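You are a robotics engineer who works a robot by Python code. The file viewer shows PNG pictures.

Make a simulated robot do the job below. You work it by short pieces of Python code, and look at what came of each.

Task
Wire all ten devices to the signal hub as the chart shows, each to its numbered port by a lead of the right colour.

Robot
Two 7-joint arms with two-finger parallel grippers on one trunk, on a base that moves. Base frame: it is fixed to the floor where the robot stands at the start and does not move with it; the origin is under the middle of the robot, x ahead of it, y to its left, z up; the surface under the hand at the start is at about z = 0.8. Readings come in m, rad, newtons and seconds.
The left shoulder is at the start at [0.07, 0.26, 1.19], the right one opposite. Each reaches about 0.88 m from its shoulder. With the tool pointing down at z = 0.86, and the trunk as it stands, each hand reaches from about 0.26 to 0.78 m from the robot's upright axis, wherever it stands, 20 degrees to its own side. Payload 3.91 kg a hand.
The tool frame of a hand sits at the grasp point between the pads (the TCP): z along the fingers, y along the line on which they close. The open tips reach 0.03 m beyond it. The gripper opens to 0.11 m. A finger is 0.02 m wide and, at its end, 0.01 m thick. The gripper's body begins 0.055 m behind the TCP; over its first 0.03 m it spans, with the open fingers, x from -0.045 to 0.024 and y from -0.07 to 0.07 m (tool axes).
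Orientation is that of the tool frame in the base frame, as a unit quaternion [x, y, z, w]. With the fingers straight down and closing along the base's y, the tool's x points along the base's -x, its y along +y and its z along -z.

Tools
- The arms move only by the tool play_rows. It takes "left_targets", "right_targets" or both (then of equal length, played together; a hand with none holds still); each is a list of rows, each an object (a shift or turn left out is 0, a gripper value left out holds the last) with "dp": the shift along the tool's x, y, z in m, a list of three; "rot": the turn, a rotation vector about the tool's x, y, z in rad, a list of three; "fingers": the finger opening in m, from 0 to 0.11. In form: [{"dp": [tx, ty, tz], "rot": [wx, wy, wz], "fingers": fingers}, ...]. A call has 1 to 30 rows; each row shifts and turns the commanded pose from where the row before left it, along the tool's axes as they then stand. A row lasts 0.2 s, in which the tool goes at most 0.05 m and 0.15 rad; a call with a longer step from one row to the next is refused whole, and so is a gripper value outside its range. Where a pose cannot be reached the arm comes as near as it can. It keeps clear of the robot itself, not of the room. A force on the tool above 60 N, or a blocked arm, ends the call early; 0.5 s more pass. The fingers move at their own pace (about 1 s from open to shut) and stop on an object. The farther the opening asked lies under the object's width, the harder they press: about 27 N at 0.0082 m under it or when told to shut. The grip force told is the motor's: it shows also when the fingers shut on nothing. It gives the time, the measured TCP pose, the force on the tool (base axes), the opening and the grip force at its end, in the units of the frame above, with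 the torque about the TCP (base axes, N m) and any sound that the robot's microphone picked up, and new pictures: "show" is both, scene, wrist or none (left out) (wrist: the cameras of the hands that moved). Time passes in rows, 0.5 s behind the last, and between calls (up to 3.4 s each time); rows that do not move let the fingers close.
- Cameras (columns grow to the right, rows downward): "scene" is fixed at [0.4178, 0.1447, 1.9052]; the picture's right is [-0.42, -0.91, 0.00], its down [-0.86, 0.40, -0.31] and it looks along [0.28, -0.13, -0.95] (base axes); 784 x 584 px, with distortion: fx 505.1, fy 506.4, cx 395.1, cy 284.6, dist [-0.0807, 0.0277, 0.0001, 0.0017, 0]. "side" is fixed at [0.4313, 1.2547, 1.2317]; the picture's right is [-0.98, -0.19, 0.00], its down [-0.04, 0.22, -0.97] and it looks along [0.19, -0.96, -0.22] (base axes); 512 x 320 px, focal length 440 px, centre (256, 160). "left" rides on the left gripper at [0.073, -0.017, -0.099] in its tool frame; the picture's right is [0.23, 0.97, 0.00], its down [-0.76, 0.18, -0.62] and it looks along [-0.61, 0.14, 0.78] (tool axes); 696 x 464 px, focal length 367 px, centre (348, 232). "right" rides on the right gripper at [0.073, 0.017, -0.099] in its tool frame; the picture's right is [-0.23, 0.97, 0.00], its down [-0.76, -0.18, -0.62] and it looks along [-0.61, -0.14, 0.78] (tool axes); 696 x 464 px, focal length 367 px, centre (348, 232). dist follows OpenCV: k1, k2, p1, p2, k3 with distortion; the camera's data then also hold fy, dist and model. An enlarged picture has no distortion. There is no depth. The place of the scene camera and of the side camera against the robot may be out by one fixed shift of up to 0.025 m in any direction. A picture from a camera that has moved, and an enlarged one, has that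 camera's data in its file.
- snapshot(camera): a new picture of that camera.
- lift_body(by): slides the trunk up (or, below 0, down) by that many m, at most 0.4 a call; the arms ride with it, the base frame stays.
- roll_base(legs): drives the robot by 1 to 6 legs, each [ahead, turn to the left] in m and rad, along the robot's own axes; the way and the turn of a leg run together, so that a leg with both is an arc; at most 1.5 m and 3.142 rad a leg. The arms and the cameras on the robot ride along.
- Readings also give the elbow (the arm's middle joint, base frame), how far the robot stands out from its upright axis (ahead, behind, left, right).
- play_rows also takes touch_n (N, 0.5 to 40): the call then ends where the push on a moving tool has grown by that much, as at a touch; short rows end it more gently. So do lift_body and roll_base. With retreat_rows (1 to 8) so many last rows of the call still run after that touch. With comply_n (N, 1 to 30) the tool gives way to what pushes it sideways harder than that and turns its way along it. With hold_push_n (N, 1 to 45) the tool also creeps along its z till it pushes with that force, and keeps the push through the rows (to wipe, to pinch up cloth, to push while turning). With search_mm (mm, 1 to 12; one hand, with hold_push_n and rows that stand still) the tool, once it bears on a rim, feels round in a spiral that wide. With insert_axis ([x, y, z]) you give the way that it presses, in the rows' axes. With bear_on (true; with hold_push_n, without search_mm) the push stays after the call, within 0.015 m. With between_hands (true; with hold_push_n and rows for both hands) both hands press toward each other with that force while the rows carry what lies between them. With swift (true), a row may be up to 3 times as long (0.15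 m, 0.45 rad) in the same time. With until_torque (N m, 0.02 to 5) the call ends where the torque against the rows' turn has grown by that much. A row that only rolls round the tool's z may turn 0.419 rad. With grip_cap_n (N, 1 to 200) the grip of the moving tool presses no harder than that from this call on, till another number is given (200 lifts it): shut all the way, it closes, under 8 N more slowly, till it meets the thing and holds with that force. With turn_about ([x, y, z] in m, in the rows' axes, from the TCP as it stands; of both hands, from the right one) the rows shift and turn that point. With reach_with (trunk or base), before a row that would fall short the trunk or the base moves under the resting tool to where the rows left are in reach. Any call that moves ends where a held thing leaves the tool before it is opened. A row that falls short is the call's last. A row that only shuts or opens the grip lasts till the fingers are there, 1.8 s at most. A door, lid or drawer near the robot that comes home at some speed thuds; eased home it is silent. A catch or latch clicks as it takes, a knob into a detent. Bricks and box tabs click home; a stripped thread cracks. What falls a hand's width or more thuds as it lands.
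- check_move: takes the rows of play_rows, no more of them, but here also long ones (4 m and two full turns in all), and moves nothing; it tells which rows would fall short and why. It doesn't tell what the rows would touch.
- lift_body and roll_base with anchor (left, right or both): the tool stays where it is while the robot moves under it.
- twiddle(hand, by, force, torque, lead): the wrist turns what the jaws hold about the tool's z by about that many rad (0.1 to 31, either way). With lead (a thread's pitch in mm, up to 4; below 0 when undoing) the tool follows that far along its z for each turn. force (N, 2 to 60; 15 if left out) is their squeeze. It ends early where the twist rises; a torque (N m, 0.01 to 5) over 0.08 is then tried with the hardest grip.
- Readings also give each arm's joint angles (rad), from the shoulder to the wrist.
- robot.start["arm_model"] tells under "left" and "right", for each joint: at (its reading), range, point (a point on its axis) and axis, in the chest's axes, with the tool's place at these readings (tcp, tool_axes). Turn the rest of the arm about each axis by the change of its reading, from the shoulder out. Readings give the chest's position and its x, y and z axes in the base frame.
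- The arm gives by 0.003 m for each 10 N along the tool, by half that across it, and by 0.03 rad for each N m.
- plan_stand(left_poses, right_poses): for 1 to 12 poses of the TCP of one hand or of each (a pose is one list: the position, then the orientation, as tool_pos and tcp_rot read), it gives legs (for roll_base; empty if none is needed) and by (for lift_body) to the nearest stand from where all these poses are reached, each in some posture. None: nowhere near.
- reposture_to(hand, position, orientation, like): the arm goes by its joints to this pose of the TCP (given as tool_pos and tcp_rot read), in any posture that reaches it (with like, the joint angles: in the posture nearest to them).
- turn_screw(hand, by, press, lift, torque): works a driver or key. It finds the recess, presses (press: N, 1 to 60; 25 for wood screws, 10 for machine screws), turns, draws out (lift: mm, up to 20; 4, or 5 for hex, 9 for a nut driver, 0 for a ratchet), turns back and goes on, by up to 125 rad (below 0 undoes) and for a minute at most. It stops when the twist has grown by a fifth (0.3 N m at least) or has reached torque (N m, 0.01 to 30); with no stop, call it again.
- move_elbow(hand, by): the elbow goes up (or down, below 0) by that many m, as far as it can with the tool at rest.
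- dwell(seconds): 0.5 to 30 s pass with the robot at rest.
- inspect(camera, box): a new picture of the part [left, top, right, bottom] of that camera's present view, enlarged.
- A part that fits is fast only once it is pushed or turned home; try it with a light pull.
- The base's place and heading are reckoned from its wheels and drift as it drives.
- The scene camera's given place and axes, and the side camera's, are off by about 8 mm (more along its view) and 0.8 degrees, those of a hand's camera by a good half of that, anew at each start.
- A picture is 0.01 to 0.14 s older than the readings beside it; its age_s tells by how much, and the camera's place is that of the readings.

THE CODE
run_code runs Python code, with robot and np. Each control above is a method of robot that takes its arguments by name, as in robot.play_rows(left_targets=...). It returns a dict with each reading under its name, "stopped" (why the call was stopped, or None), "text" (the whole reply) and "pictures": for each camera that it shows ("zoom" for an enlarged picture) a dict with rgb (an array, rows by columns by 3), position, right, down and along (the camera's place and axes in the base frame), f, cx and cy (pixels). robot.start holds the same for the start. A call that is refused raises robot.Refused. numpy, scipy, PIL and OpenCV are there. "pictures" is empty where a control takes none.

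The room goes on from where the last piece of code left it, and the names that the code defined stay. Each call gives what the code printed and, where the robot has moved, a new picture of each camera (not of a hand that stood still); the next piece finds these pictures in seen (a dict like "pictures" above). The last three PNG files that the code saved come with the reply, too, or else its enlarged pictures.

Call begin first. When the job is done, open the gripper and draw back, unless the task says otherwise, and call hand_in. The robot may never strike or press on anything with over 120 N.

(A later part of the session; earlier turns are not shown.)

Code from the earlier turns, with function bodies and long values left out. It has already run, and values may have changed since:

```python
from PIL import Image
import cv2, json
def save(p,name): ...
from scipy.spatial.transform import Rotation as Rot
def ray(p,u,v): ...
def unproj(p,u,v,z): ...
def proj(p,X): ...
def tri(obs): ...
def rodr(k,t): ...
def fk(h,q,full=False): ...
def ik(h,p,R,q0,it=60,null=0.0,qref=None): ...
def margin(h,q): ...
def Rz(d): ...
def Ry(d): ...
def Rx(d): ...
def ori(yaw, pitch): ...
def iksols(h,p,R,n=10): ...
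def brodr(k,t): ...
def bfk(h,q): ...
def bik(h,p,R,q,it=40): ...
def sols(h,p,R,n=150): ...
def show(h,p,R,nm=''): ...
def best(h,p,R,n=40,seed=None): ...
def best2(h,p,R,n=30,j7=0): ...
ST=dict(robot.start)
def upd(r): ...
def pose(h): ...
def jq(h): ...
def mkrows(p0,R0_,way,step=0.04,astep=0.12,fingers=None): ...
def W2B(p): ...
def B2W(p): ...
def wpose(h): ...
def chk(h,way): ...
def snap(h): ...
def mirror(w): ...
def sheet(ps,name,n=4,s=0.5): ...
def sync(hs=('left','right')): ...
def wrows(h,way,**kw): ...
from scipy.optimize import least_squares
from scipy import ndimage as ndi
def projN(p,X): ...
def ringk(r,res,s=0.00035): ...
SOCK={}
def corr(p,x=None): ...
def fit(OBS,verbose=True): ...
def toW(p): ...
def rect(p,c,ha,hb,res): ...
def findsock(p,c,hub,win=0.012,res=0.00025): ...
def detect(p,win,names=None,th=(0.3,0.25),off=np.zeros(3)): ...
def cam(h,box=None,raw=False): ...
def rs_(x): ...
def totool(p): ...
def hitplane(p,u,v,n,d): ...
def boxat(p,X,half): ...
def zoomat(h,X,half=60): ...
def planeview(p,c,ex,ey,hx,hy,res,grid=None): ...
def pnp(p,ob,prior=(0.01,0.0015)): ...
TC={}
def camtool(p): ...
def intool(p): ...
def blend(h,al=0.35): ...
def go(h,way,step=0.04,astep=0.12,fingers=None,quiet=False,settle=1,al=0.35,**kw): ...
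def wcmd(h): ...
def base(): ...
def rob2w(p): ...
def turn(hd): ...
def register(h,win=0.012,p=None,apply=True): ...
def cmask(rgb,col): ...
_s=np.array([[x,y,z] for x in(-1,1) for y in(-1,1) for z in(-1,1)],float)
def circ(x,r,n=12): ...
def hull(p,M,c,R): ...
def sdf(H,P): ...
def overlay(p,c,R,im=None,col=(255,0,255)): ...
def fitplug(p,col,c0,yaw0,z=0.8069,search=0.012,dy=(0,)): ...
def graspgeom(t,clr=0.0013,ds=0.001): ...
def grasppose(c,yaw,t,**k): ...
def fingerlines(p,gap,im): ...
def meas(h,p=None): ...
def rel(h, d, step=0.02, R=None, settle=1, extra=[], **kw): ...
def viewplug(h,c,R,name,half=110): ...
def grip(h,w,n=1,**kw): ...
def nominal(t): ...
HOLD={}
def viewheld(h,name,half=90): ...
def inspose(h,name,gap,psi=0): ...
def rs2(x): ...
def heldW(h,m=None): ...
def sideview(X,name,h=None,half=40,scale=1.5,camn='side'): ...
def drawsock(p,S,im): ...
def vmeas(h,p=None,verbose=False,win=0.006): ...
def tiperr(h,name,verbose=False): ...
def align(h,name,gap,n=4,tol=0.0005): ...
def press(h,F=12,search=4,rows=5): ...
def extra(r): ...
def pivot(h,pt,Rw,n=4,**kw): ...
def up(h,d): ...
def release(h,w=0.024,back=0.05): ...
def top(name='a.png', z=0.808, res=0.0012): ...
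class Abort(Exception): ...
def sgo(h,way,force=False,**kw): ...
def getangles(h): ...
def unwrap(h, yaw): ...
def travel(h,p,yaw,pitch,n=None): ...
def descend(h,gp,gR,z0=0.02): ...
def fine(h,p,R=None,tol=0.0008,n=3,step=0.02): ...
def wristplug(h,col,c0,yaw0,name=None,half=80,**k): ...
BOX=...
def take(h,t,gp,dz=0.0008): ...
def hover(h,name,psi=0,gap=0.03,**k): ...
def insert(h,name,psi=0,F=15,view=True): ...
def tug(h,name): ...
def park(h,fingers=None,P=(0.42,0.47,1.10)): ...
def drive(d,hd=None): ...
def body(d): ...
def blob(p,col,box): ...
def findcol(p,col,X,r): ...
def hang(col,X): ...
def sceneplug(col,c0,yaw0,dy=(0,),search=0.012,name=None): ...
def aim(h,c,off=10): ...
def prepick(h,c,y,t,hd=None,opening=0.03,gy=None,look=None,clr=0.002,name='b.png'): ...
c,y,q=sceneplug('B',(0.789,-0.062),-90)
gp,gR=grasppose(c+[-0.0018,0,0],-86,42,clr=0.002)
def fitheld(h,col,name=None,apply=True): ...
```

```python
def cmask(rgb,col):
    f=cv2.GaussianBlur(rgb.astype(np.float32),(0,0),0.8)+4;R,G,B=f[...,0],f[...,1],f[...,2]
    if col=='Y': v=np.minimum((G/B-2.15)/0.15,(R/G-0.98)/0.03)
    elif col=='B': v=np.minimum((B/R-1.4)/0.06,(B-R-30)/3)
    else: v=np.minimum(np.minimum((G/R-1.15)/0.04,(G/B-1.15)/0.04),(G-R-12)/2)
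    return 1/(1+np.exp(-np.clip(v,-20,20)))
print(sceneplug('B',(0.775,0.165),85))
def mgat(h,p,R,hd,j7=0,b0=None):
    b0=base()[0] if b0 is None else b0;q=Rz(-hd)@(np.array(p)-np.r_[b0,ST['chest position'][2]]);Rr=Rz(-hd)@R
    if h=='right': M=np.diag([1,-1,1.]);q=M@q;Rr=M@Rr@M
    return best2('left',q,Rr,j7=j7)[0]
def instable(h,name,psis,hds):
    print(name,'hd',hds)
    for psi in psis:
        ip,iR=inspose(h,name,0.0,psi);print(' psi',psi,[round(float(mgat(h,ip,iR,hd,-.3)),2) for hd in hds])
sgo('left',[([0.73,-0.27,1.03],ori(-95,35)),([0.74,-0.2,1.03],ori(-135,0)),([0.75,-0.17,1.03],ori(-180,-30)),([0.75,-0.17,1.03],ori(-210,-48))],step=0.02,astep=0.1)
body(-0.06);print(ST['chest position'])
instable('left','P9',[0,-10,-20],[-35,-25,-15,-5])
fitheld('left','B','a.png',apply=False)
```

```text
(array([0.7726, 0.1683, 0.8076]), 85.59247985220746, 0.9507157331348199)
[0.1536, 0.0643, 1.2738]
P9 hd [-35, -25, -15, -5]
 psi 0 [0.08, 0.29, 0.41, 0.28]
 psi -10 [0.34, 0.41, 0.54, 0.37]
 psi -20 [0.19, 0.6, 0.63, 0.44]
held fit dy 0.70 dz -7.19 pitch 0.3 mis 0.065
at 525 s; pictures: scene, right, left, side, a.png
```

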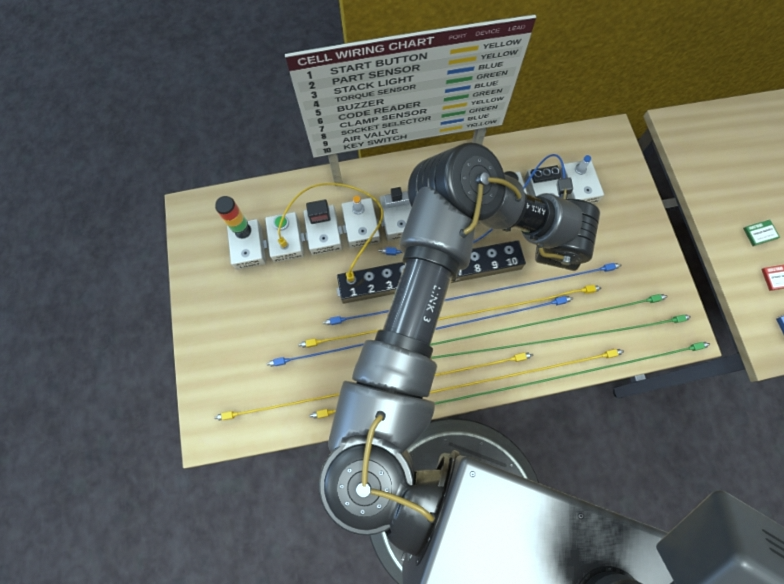

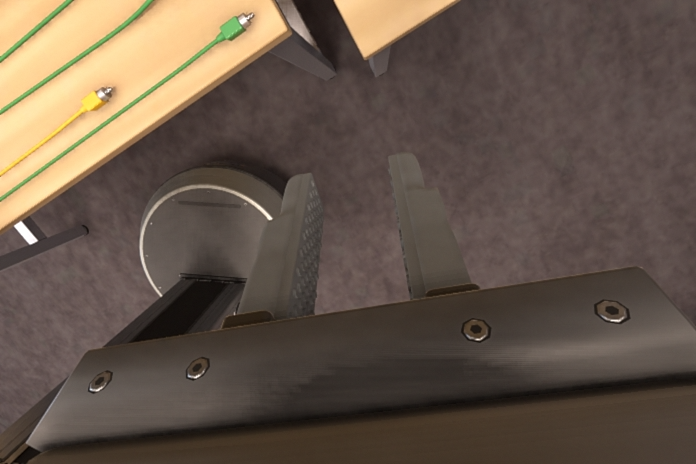

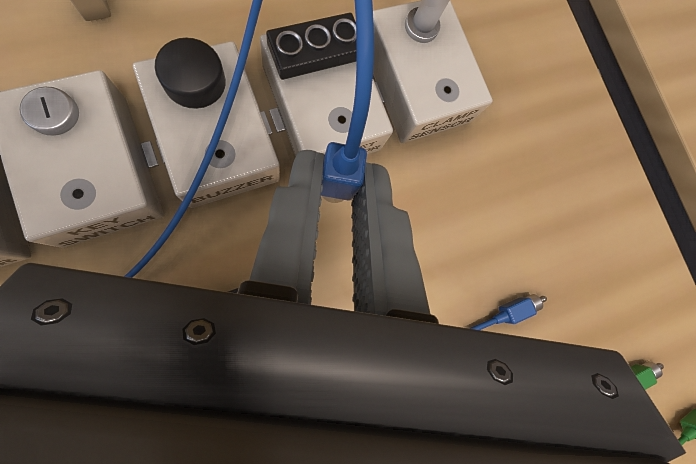

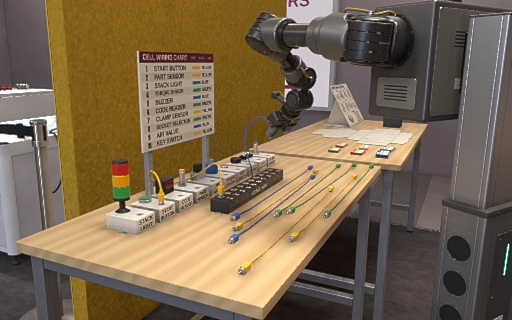

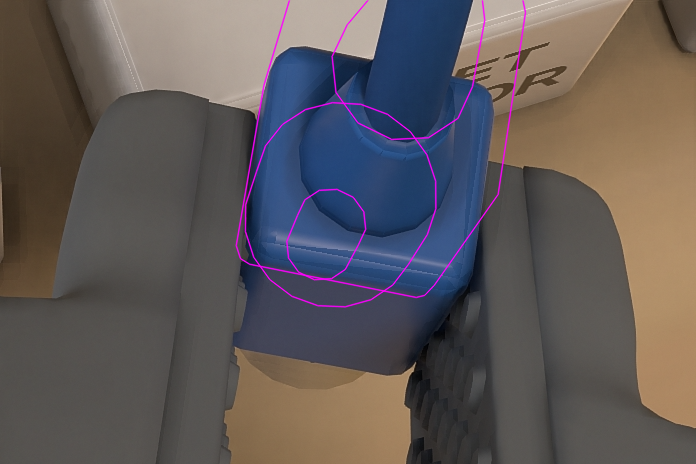

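```python
def fitheld(h,col=None,name=None,apply=True,p=None):
    c0,R0h=HOLD[h]
    if p is None: p=cam(h);p=cam(h,boxat(intool(p),c0,62))
    T=intool(p);f=cv2.GaussianBlur(p['rgb'].astype(np.float32),(0,0),1.3)+8;L=np.log(f)
    ch=[L[...,0]-L[...,2],1.5*(L[...,1]-L[...,0]),0.35*L.mean(2)]
    G=[(cv2.Sobel(c,cv2.CV_32F,1,0)/8,cv2.Sobel(c,cv2.CV_32F,0,1)/8) for c in ch]
    sg=np.sign(TC[h][0][1])*np.sign((R0h@[0,1,0])[1]);s=np.linspace(-.0052,.0052,22);w=.0075
    E=[np.c_[0*s-.0109,s,0*s-w],np.c_[0*s+.0109,s,0*s+w],np.c_[0*s-.0109,0*s-sg*w,s*.6-.003],np.c_[0*s-.0109,0*s+sg*w,s*.6-.003]]
    def mk(x): return c0+R0h@np.array([0,x[0],x[1]]),R0h@Rot.from_rotvec([0,x[2],0]).as_matrix()
    def sc(x,ks):
        c,R=mk(x);o=[]
        for k in ks:
            uv=projN(T,E[k]@R.T+c)[0]-.5;d=uv[-1]-uv[0];n=np.array([d[1],-d[0]])/np.linalg.norm(d)
            g=np.sqrt(sum((ndi.map_coordinates(gx,uv[:,::-1].T,order=1)*n[0]+ndi.map_coordinates(gy,uv[:,::-1].T,order=1)*n[1])**2 for gx,gy in G))
            o.append(np.tanh(g/0.12).mean())
        return np.array(o)
    ys=np.arange(-.0012,.00121,.0001);dy=ys[np.argmax([sc([y,0,0],[2,3]).sum() for y in ys])]
    zs=np.arange(-.0035,.00351,.0001);s0=np.array([sc([dy,z,0],[0])[0] for z in zs]);s1=np.array([sc([dy,z,0],[1])[0] for z in zs])
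    Sm=s0[:,None]+s1[None,:]-((zs[:,None]-zs[None,:])/0.004)**2*0.5-((zs[:,None]+zs[None,:])/0.008)**2*0.3;i,j=np.unravel_index(Sm.argmax(),Sm.shape)
    tg=[projN(T,E[k].mean(0)@R0h.T+mk([dy,z,0])[0])[0][0] for k,z in((0,zs[i]),(1,zs[j]))]
    r=least_squares(lambda x:np.concatenate([projN(T,E[k].mean(0)@mk(x)[1].T+mk(x)[0])[0][0]-tg[k] for k in(0,1)]),[dy,0,0],x_scale=[.001,.001,.03]);x=r.x
    c,R=mk(x);ok=min(s0[i],s1[j])>0.3
    print('held fit dy %.2f dz %.2f pitch %.1f scores %.2f %.2f'%(x[0]*1e3,x[1]*1e3,np.degrees(x[2]),s0[i],s1[j]))
    if name: Image.fromarray(overlay(T,c,R)).save(name)
    if apply and ok: HOLD[h]=(c,R)
    return x,ok
fitheld('left','B','a.png',apply=False)
sgo('left',[([0.72,-0.17,0.975],ori(-210,-48))]);turn(-17)
register('left',win=0.016);hover('left','P9',-8,0.03);register('left',win=0.006)
fitheld('left','B','b.png',apply=False)
```

```text
held fit dy -0.31 dz -0.58 pitch 2.0 scores 0.51 0.84
base (array([0.1365, 0.1002]), np.float64(-17.411127480700472))
register 5 shift mm [0.2 1.2 1. ] deg [-0.03 -0.    0.09] px 0.05
register 7 shift mm [-0.7  0.5  0. ] deg [-0.03  0.02 -0.01] px 0.04
held fit dy -0.30 dz -0.64 pitch 1.0 scores 0.46 0.87
at 530 s; pictures: scene, right, left, side, a.png, b.png
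```

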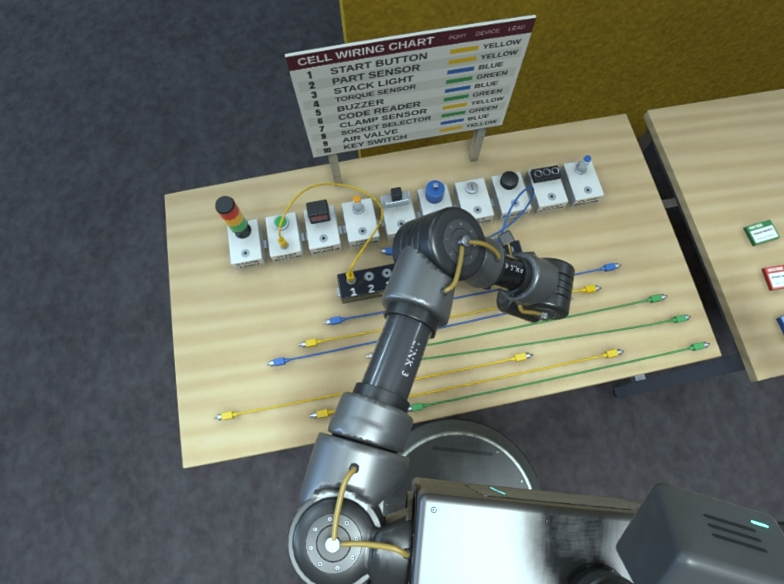

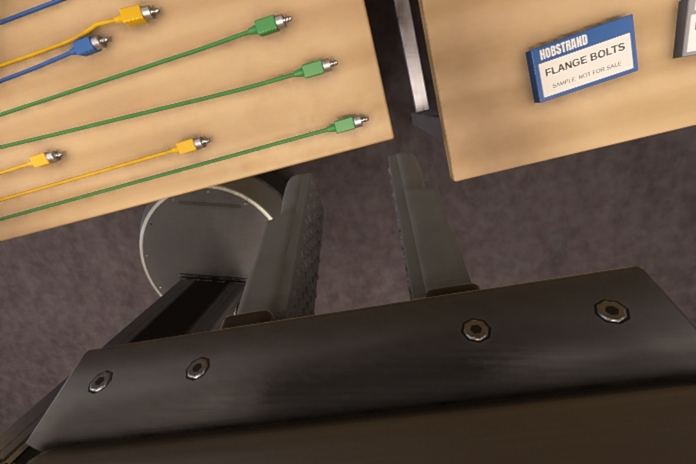

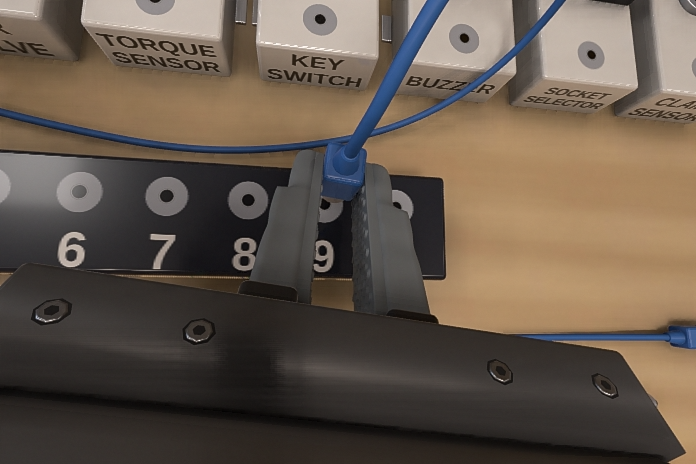

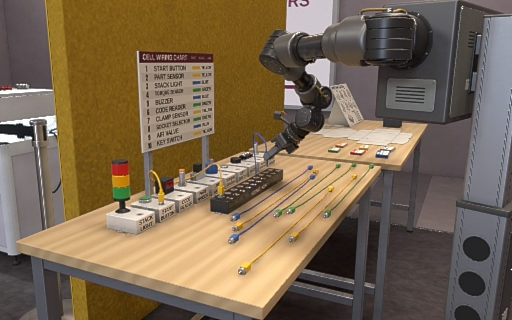

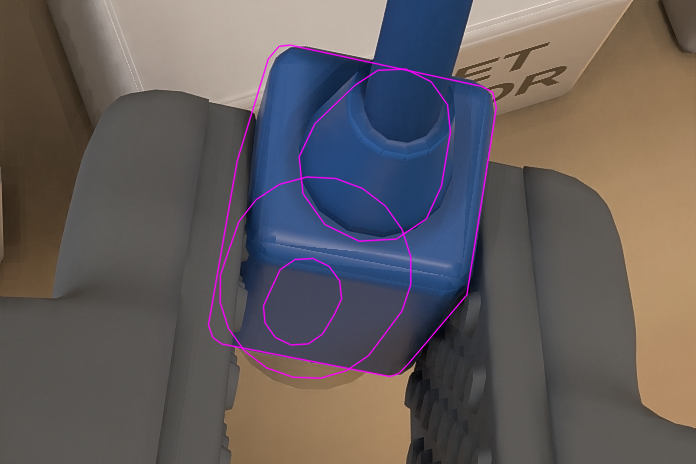

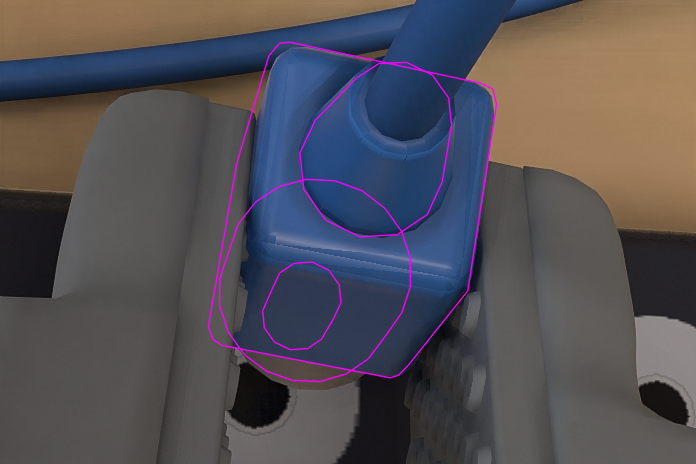

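```python
def refine(h,name=None):
    x,ok=fitheld(h,None,name,apply=False)
    if ok:
        c0,R0h=HOLD[h];pt=np.sign(x[2])*max(0,abs(x[2])-np.radians(2.0))
        HOLD[h]=(c0+R0h@np.array([0,0.5*x[0],x[1]]),R0h@Rot.from_rotvec([0,pt,0]).as_matrix())
    return x,ok
DONE=['START','P1']
def finish(h,name,psi,back=0.05):
    ok,e=insert(h,name,psi)
    if not ok: raise Abort('no snap')
    tug(h,name);release(h,back=back);DONE.append(name)
    p,R=wcmd(h);go(h,[(p+[0,0,0.09],R)],quiet=True,step=0.02);print('clear',ST[h+'_force'])
refine('left');finish('left','P9',-8)
park('left');top()
```

```text
held fit dy -0.30 dz -0.64 pitch 1.0 scores 0.46 0.87
vmeas ['P6', 'P7', 'P8', 'P10', 'BUZZER', 'SELECT'] [-0.3 -0.6  0.2] [-0.02 -0.01  0.01]
tip-sock mm [ 0.27 -0.02  4.69] axis [-0.003  0.006 -1.   ]
pre-push [ 0.3  0.4 -1.6] [ 0.002  0.004 -1.   ] [-1.1, 0.0, 4.5] 
Traceback (most recent call last):
  File "code61", line 13, in <module>
    refine('left');finish('left','P9',-8)
                   ~~~~~~^^^^^^^^^^^^^^^^
  File "code61", line 9, in finish
    ok,e=insert(h,name,psi)
         ~~~~~~^^^^^^^^^^^^
  File "code36", line 9, in insert
    if e[2]>-0.003 and not snapd: raise Abort('not in the hole')
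                                  ^^^^^^^^^^^^^^^^^^^^^^^^^^^^^^
Abort: not in the hole
at 536 s; pictures: scene, left, side, 639_zoom.png
```

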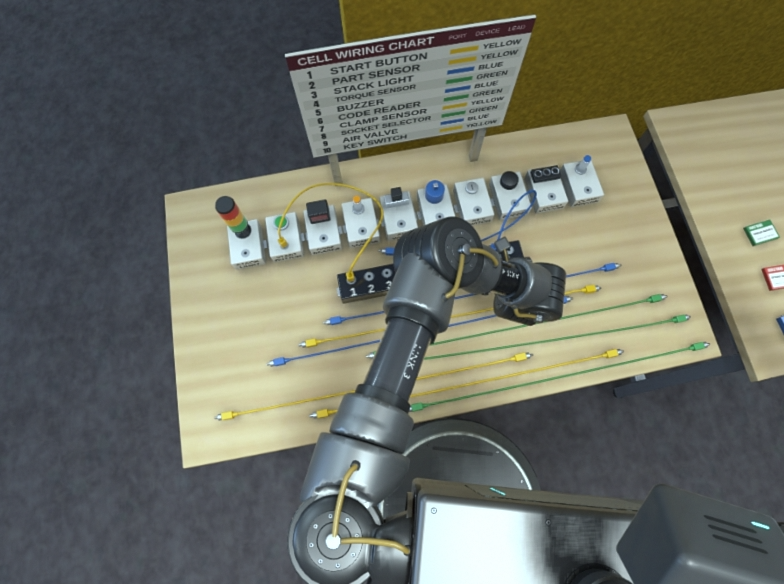

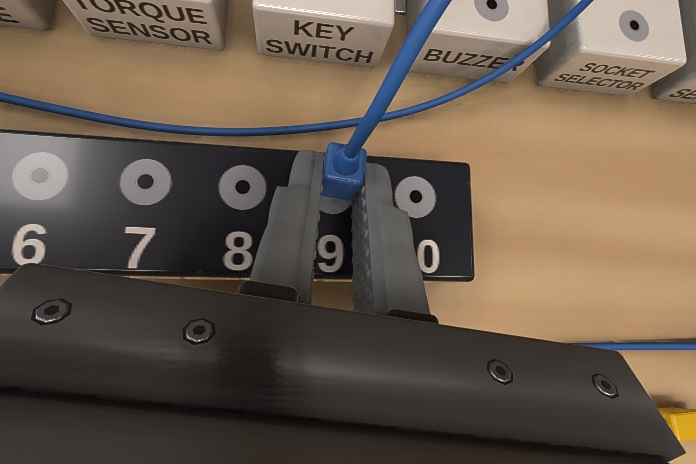

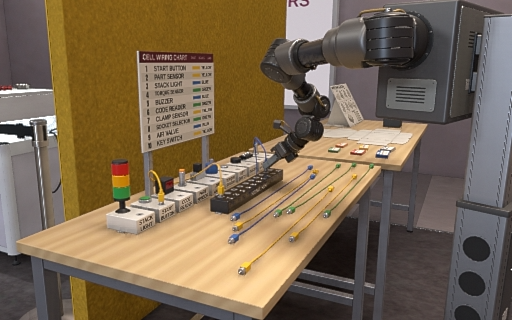

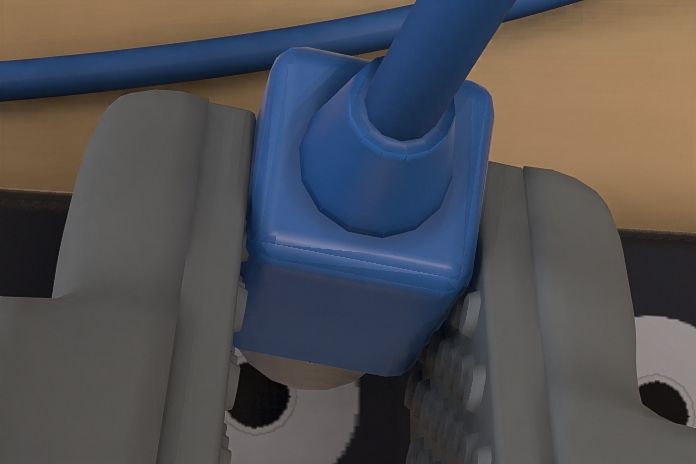

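```python
sideview(SOCK['P9']+[0,0,0.015],'a.png','left',half=30,scale=2)
r=press('left',F=10,search=0,rows=8);e,ax=tiperr('left','P9');print((e*1000).round(1),ax.round(3),ST['left_force'],extra(r))
sideview(SOCK['P9']+[0,0,0.015],'b.png',None,half=30,scale=2)
```

```text
[ 0.3  0.4 -3.5] [ 0.007  0.004 -1.   ] [0.2, 0.8, 8.8]
at 537 s; pictures: scene, side, a.png, b.png
```

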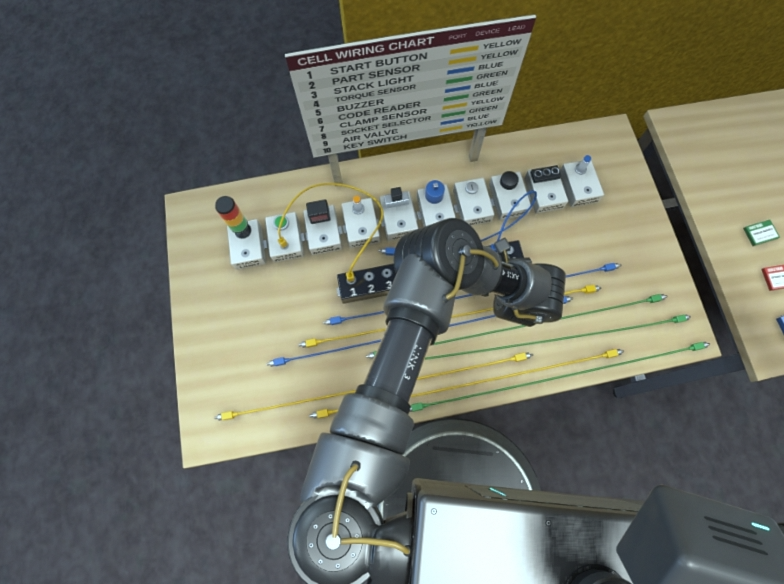

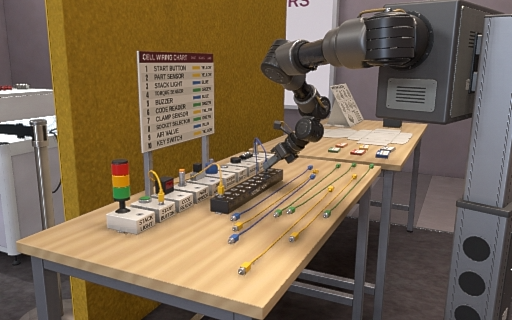

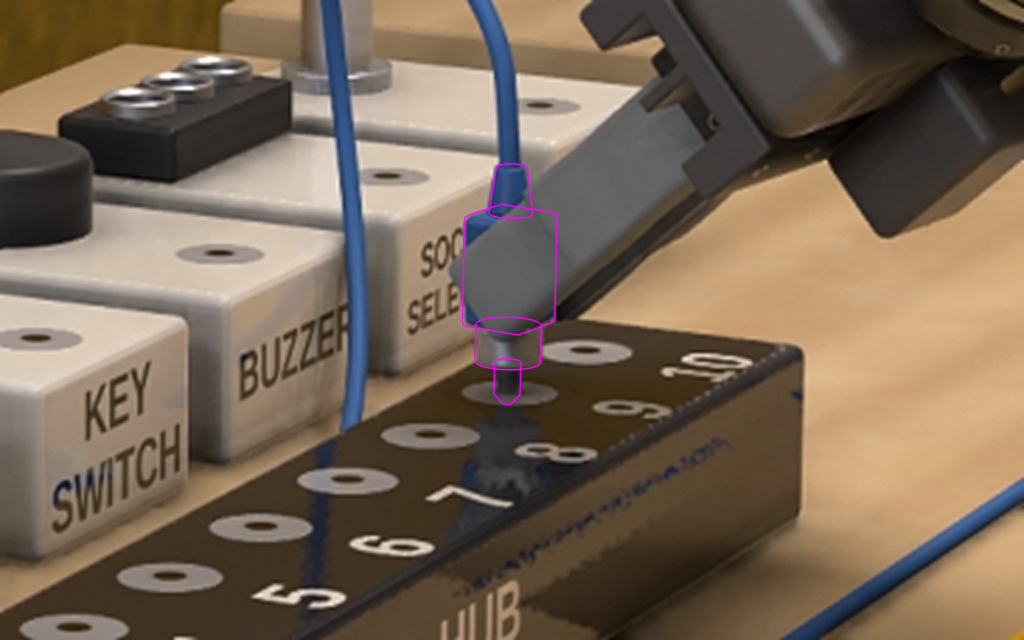

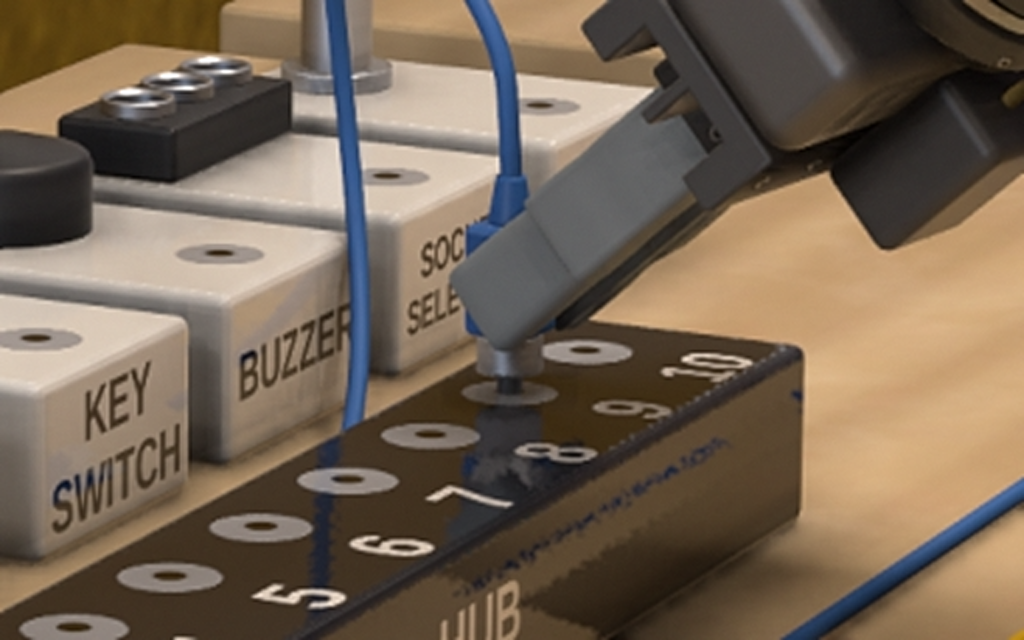

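```python
def home(h,name):
    for F in(16,20,24):
        r=press(h,F=F,search=0,rows=8);e,ax=tiperr(h,name);print('push',F,(e*1000).round(1),ax.round(3),ST[h+'_force'],extra(r))
        if 'snap' in r['text']: return True,e
    return False,e
def insert(h,name,psi=0):
    ip,iR=inspose(h,name,0.012,psi);fine(h,ip,iR,n=2,step=0.008)
    align(h,name,0.004)
    r=press(h,F=9,search=0,rows=9);e,ax=tiperr(h,name);print('pre-push',(e*1000).round(1),ax.round(3),ST[h+'_force'],extra(r))
    if 'snap' in r['text']:
        press(h,F=12,search=0,rows=3);return True,e
    if e[2]>-0.0018: raise Abort('not in the hole')
    return home(h,name)
def leave(h,name,back=0.05):
    tug(h,name);release(h,back=back);DONE.append(name)
    p,R=wcmd(h);go(h,[(p+[0,0,0.09],R)],quiet=True,step=0.02);print('clear',ST[h+'_force'])
def finish(h,name,psi,back=0.05):
    ok,e=insert(h,name,psi)
    if not ok: raise Abort('no snap')
    leave(h,name,back)
ok,e=home('left','P9');assert ok
leave('left','P9');turn(0);park('left');top()
```

```text
push 16 [ 0.3  0.4 -8.5] [ 0.017  0.003 -1.   ] [-1.1, 1.1, 16.7] heard: snap
tug [-1.5, 0.19, -3.76] tip [ 0.2  0.4 -8.3] 
released 0.0239 [0.3, 0.0, 0.6] 
clear [0.6, -0.5, 0.0]
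base (array([0.1314, 0.0971]), np.float64(-0.027421931685312373))
at 551 s; pictures: scene, right, left, side, a.png
```

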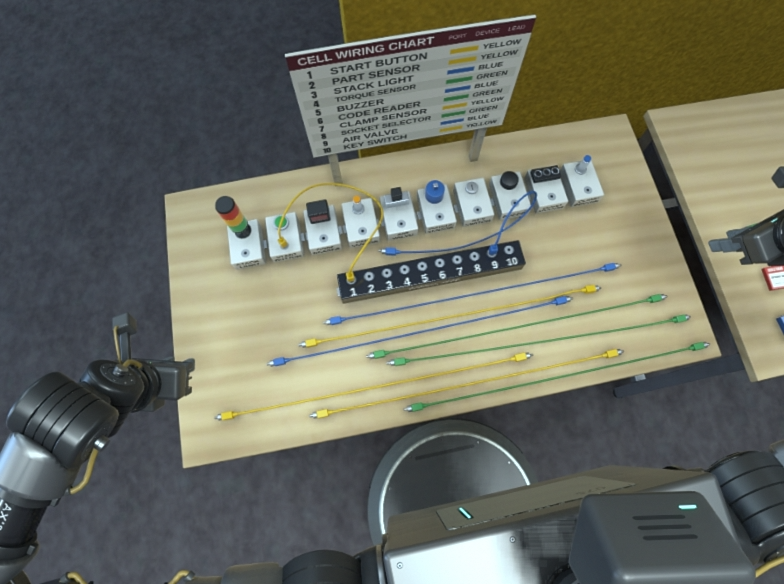

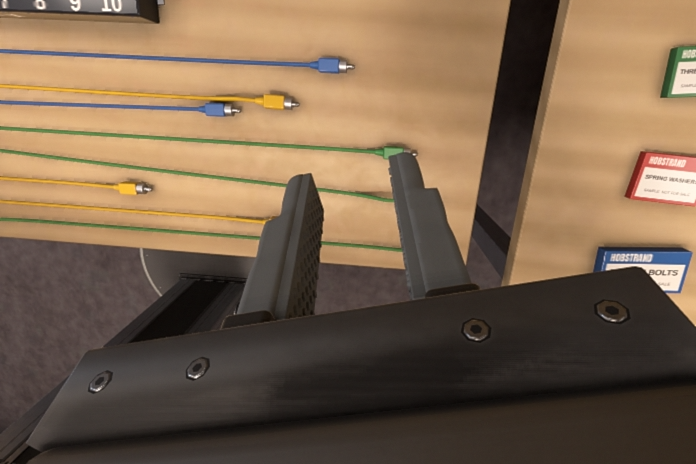

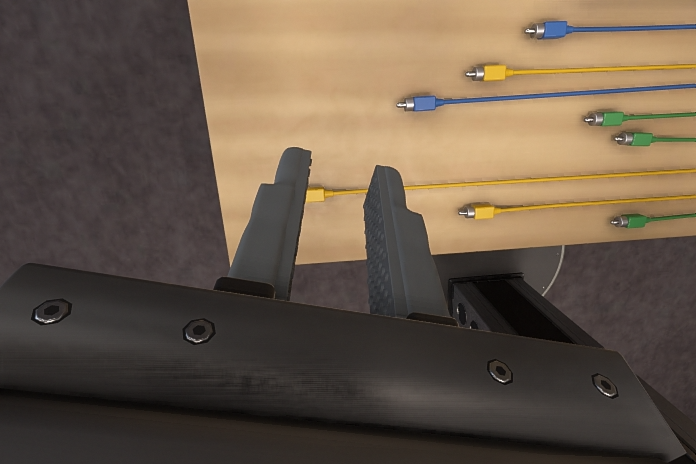

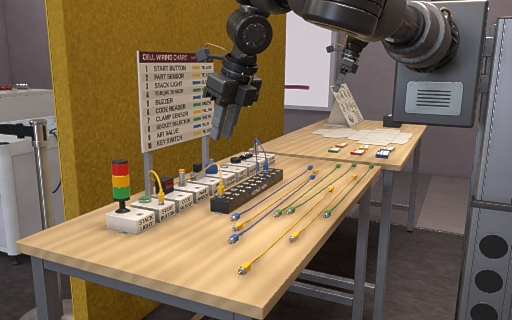

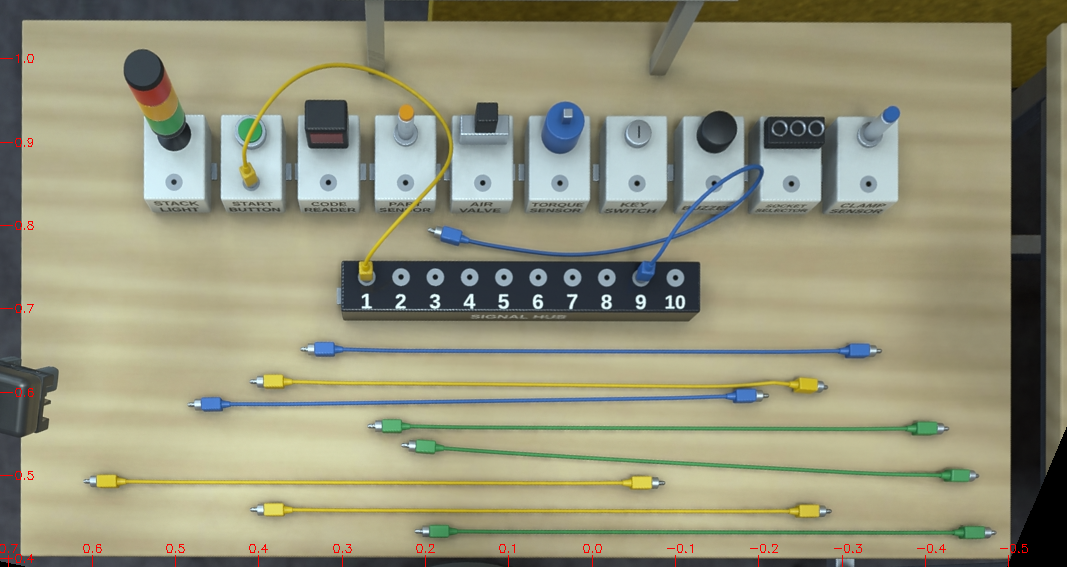

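```python
c,y,q=sceneplug('B',(0.788,0.17),76,name='a.png');print(c,y,q)
gp,gR=prepick('right',c+[-0.0015,0,0],y,40,hd=15,opening=0.025,gy=84)
```

```text
[0.7874 0.1686 0.8076] 74.14445595600056 0.9563985882738916
base (array([0.1375, 0.0944]), np.float64(14.697593403176846))
register 14 shift mm [-0.2  3.2 -0.7] deg [ 0.01 -0.01  0.5 ] px 0.05
at grasp, err mm [0.2 0.1 0.1] F [-0.3, -0.7, 0.6]
at 566 s; pictures: scene, right, left, side, a.png, b.png
```

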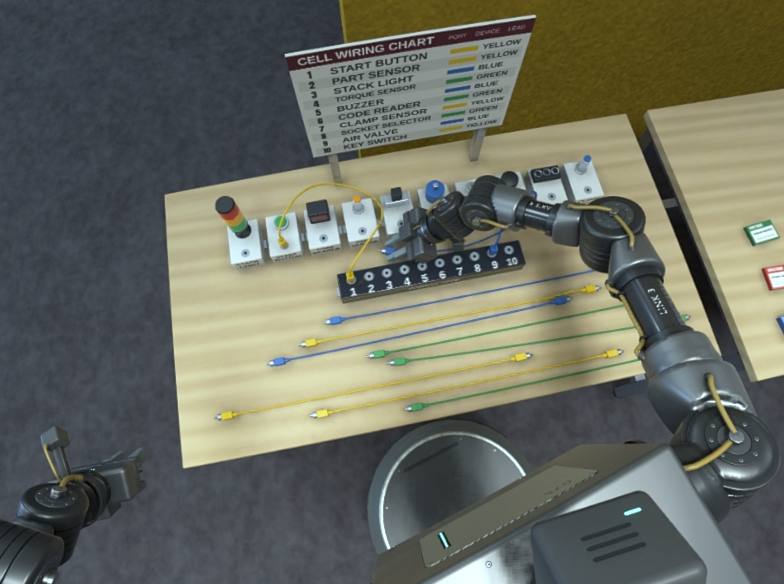

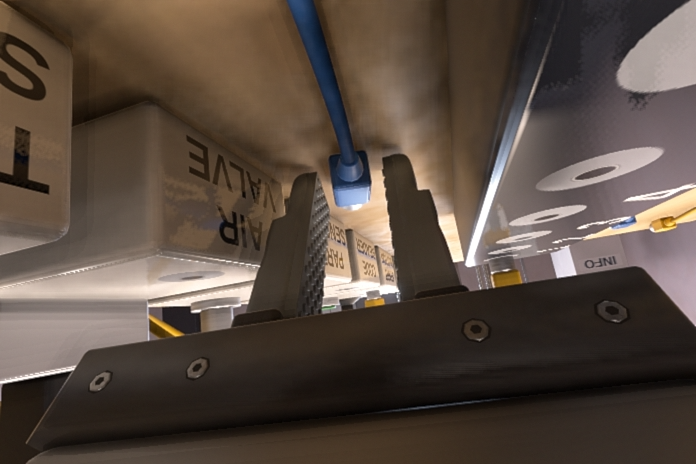

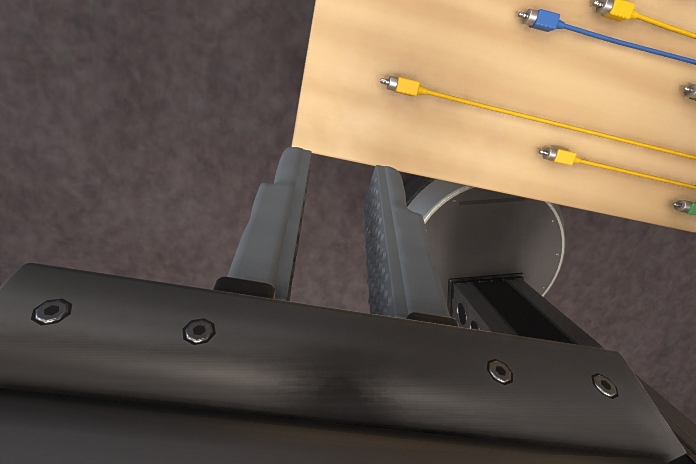

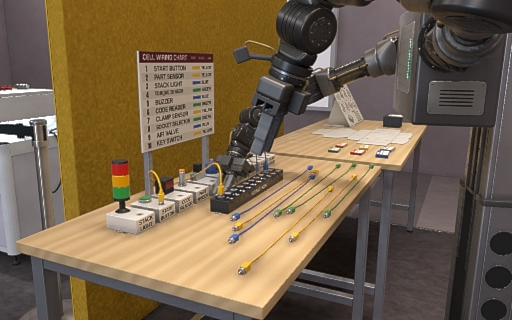

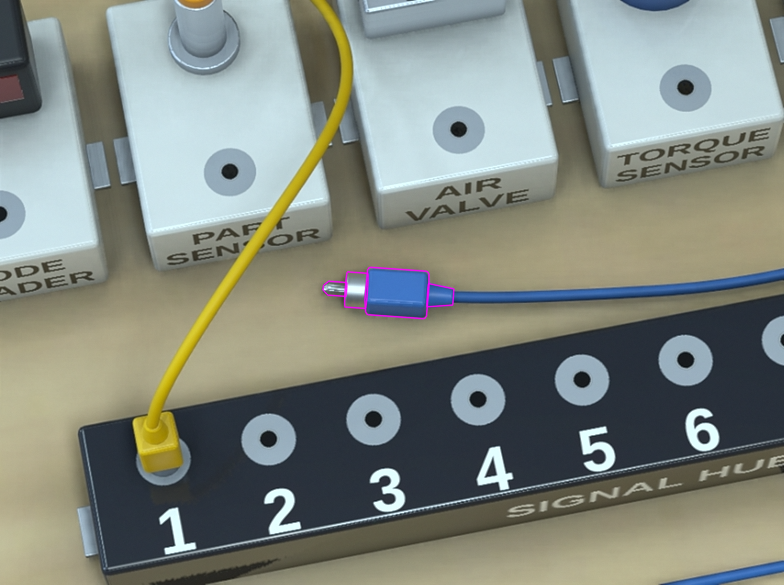

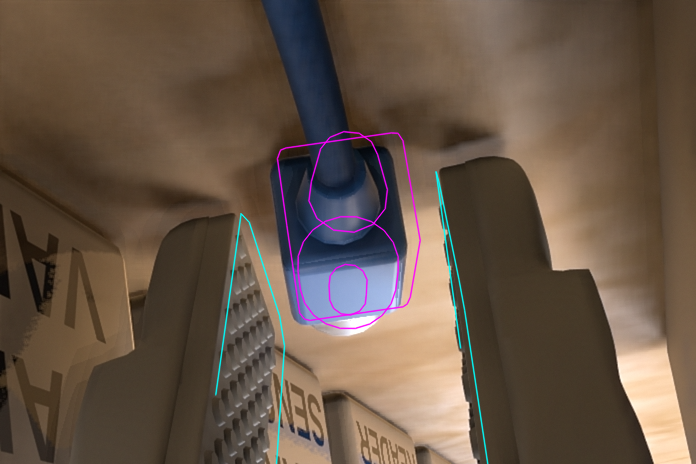

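```python
def swing(h,p1,psi,z=0.99,n=None):
    phi=np.degrees(np.arctan2(-HOLD[h][1][0,0],HOLD[h][1][2,0]));p0,R=wcmd(h)
    a=np.r_[p0[:2]+0.25*(np.array(p1[:2])-p0[:2]),z-0.02]
    sgo(h,[(a,R)],step=0.025)
    sgo(h,travel(h,np.r_[p1[:2],z],180+psi,-phi),step=0.025,astep=0.1);print('swung',wpose(h)[0],ST[h+'_force'])
take('right',40,gp)
instable('right','AIR',[-10,0,10,20],[0,8,15,22])
swing('right',[0.79,0.125],5)
register('right',win=0.006);refine('right','a.png');hover('right','AIR',5,0.035);register('right',win=0.006)
save(cam('side',[100,110,320,248]),'b.png')
```

```text
grip 0.0141 27.1 [-0.5, 0.7, -0.1]
lifted 0.014 [-0.1, -0.5, -1.0]
AIR hd [0, 8, 15, 22]
 psi -10 [0.28, 0.49, 0.55, 0.46]
 psi 0 [0.39, 0.58, 0.71, 0.62]
 psi 10 [0.47, 0.65, 0.81, 0.82]
 psi 20 [0.53, 0.72, 0.89, 0.82]
swung [0.7898 0.1244 0.9917] [0.6, 0.0, 0.2]
register 4 shift mm [-0.8  0.9 -0.8] deg [ 0.01  0.   -0.12] px 0.04
held fit dy -0.32 dz -2.81 pitch -4.9 scores 0.37 0.81
register 2 shift mm [ 0.1 -0.6 -0.1] deg [-0.    0.    0.05] px 0.00
at 577 s; pictures: scene, right, side, a.png, b.png
```

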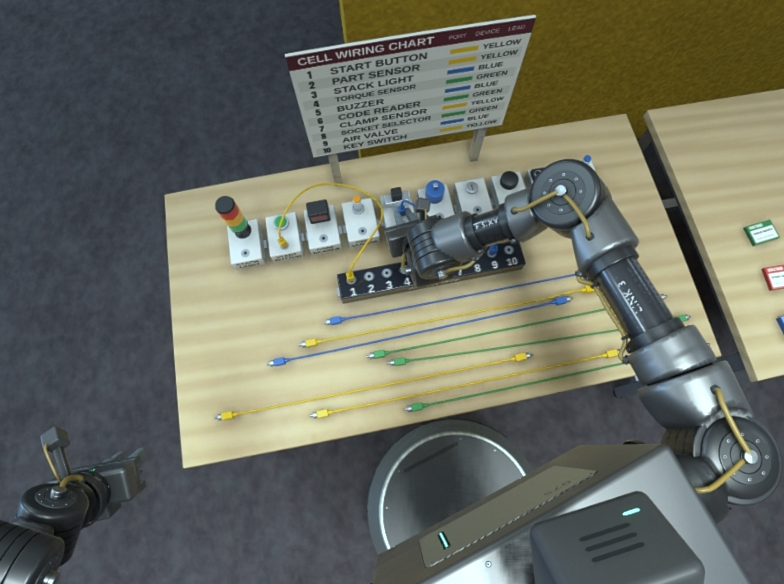

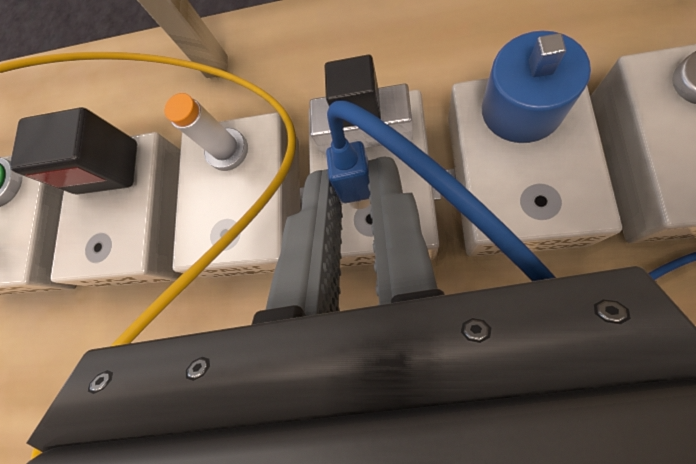

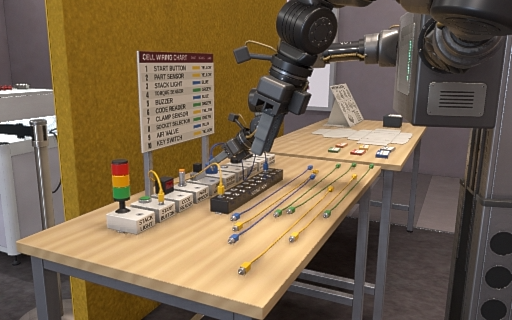

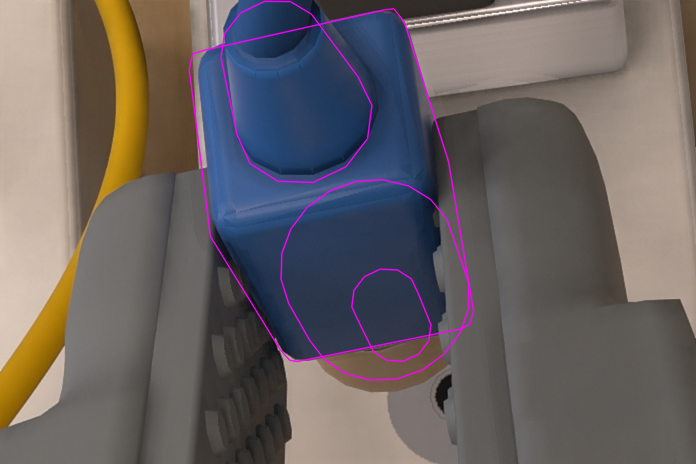

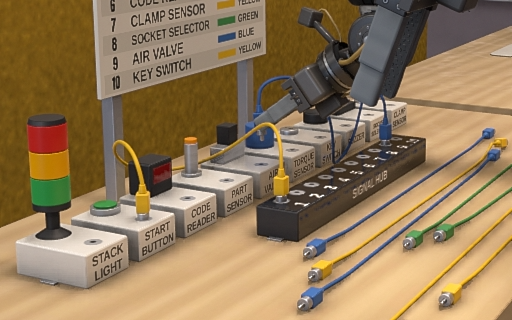

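```python
p=cam('right');p=cam('right',boxat(intool(p),HOLD['right'][0],75));T=intool(p);PH=p
Image.fromarray(overlay(T,*HOLD['right'])).save('a.png');save(p,'b.png')
c,R=heldW('right');sideview(c,'c.png','right',half=28,scale=1.5)
```

```text
at 577 s; pictures: a.png, b.png, c.png
```

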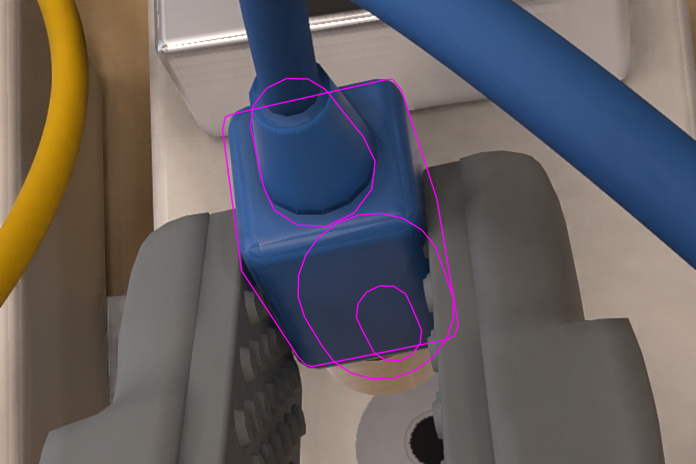

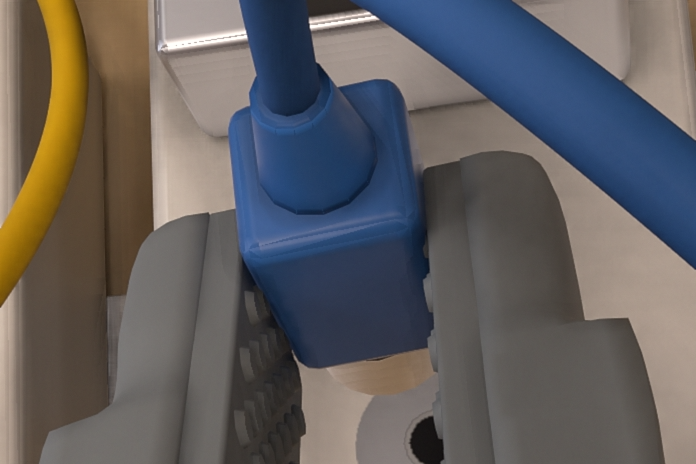

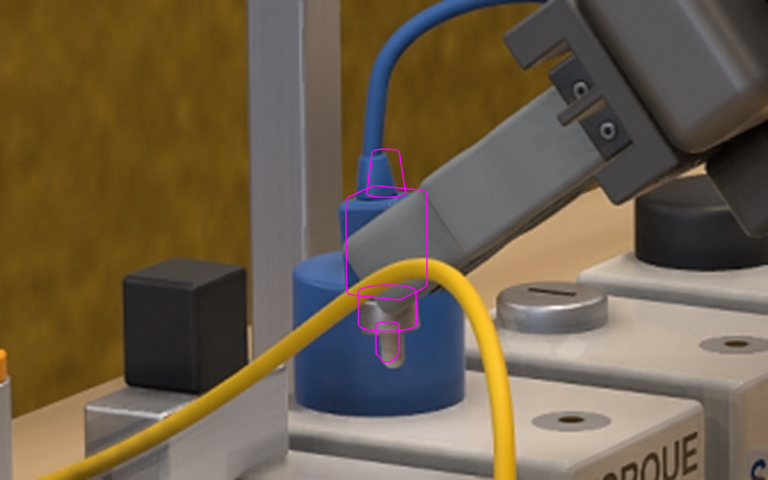

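```python
BOX=np.vstack([_s*(np.array([.012,.007,.007])-0.0012*(1-np.eye(3)[k])) for k in range(3)]+[_s*(np.array([.012,.007,.007])-0.0005)])
def fitheld(h,col=None,name=None,apply=True,p=None):
    c0,R0h=HOLD[h]
    if p is None: p=cam(h);p=cam(h,boxat(intool(p),c0,70))
    T=intool(p);f=cv2.GaussianBlur(p['rgb'].astype(np.float32),(0,0),1.3)+8;L=np.log(f)
    ch=[L[...,0]-L[...,2],1.5*(L[...,1]-L[...,0]),0.35*L.mean(2)]
    G=[(cv2.Sobel(c,cv2.CV_32F,1,0)/8,cv2.Sobel(c,cv2.CV_32F,0,1)/8) for c in ch]
    s=np.linspace(-.005,.005,22);w=.00705
    E=[np.c_[0*s-.0108,s,0*s-w],np.c_[0*s+.0108,s,0*s+w],np.c_[0*s-.0108,0*s-w,s*.6-.002],np.c_[0*s-.0108,0*s+w,s*.6-.002]]
    def mk(x): return c0+R0h@np.array([0,x[0],x[1]]),R0h@Rot.from_rotvec([0,x[2],0]).as_matrix()
    def sc(x,ks):
        c,R=mk(x);o=[]
        for k in ks:
            uv=projN(T,E[k]@R.T+c)[0]-.5;d=uv[-1]-uv[0];n=np.array([d[1],-d[0]])/np.linalg.norm(d)
            g=np.sqrt(sum((ndi.map_coordinates(gx,uv[:,::-1].T,order=1)*n[0]+ndi.map_coordinates(gy,uv[:,::-1].T,order=1)*n[1])**2 for gx,gy in G))
            o.append(np.tanh(g/0.12).mean())
        return np.array(o)
    ys=np.arange(-.001,.00101,.0001);dy=ys[np.argmax([sc([y,0,0],[2,3]).sum() for y in ys])]
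    zs=np.arange(-.005,.00501,.0001);s0=np.array([sc([dy,z,0],[0])[0] for z in zs]);s1=np.array([sc([dy,z,0],[1])[0] for z in zs])
    Sm=s0[:,None]+s1[None,:]-((zs[:,None]-zs[None,:])/0.005)**2*0.3-((zs[:,None]+zs[None,:])/0.008)**2*0.2;i,j=np.unravel_index(Sm.argmax(),Sm.shape)
    tg=[projN(T,E[k].mean(0)@R0h.T+mk([dy,z,0])[0])[0][0] for k,z in((0,zs[i]),(1,zs[j]))]
    r=least_squares(lambda x:np.concatenate([projN(T,E[k].mean(0)@mk(x)[1].T+mk(x)[0])[0][0]-tg[k] for k in(0,1)]),[dy,0,0],x_scale=[.001,.001,.03]);x=r.x
    c,R=mk(x);ok=min(s0[i],s1[j])>0.25
    print('held fit dy %.2f dz %.2f pitch %.1f scores %.2f %.2f'%(x[0]*1e3,x[1]*1e3,np.degrees(x[2]),s0[i],s1[j]))
    if name: Image.fromarray(overlay(T,c,R)).save(name)
    if apply and ok: HOLD[h]=(c,R)
    return x,ok
def refine(h,name=None): return fitheld(h,None,name,apply=True)
refine('right','a.png');hover('right','AIR',5,0.015);refine('right')
c,R=heldW('right');print(R[:,0]);sideview(c,'c.png','right',half=28,scale=1.5)
```

```text
held fit dy 0.08 dz -0.07 pitch -5.6 scores 0.37 0.79
held fit dy -0.18 dz 0.97 pitch 6.1 scores 0.25 0.76
[ 0.1037  0.0058 -0.9946]
at 578 s; pictures: scene, right, side, a.png, c.png
```

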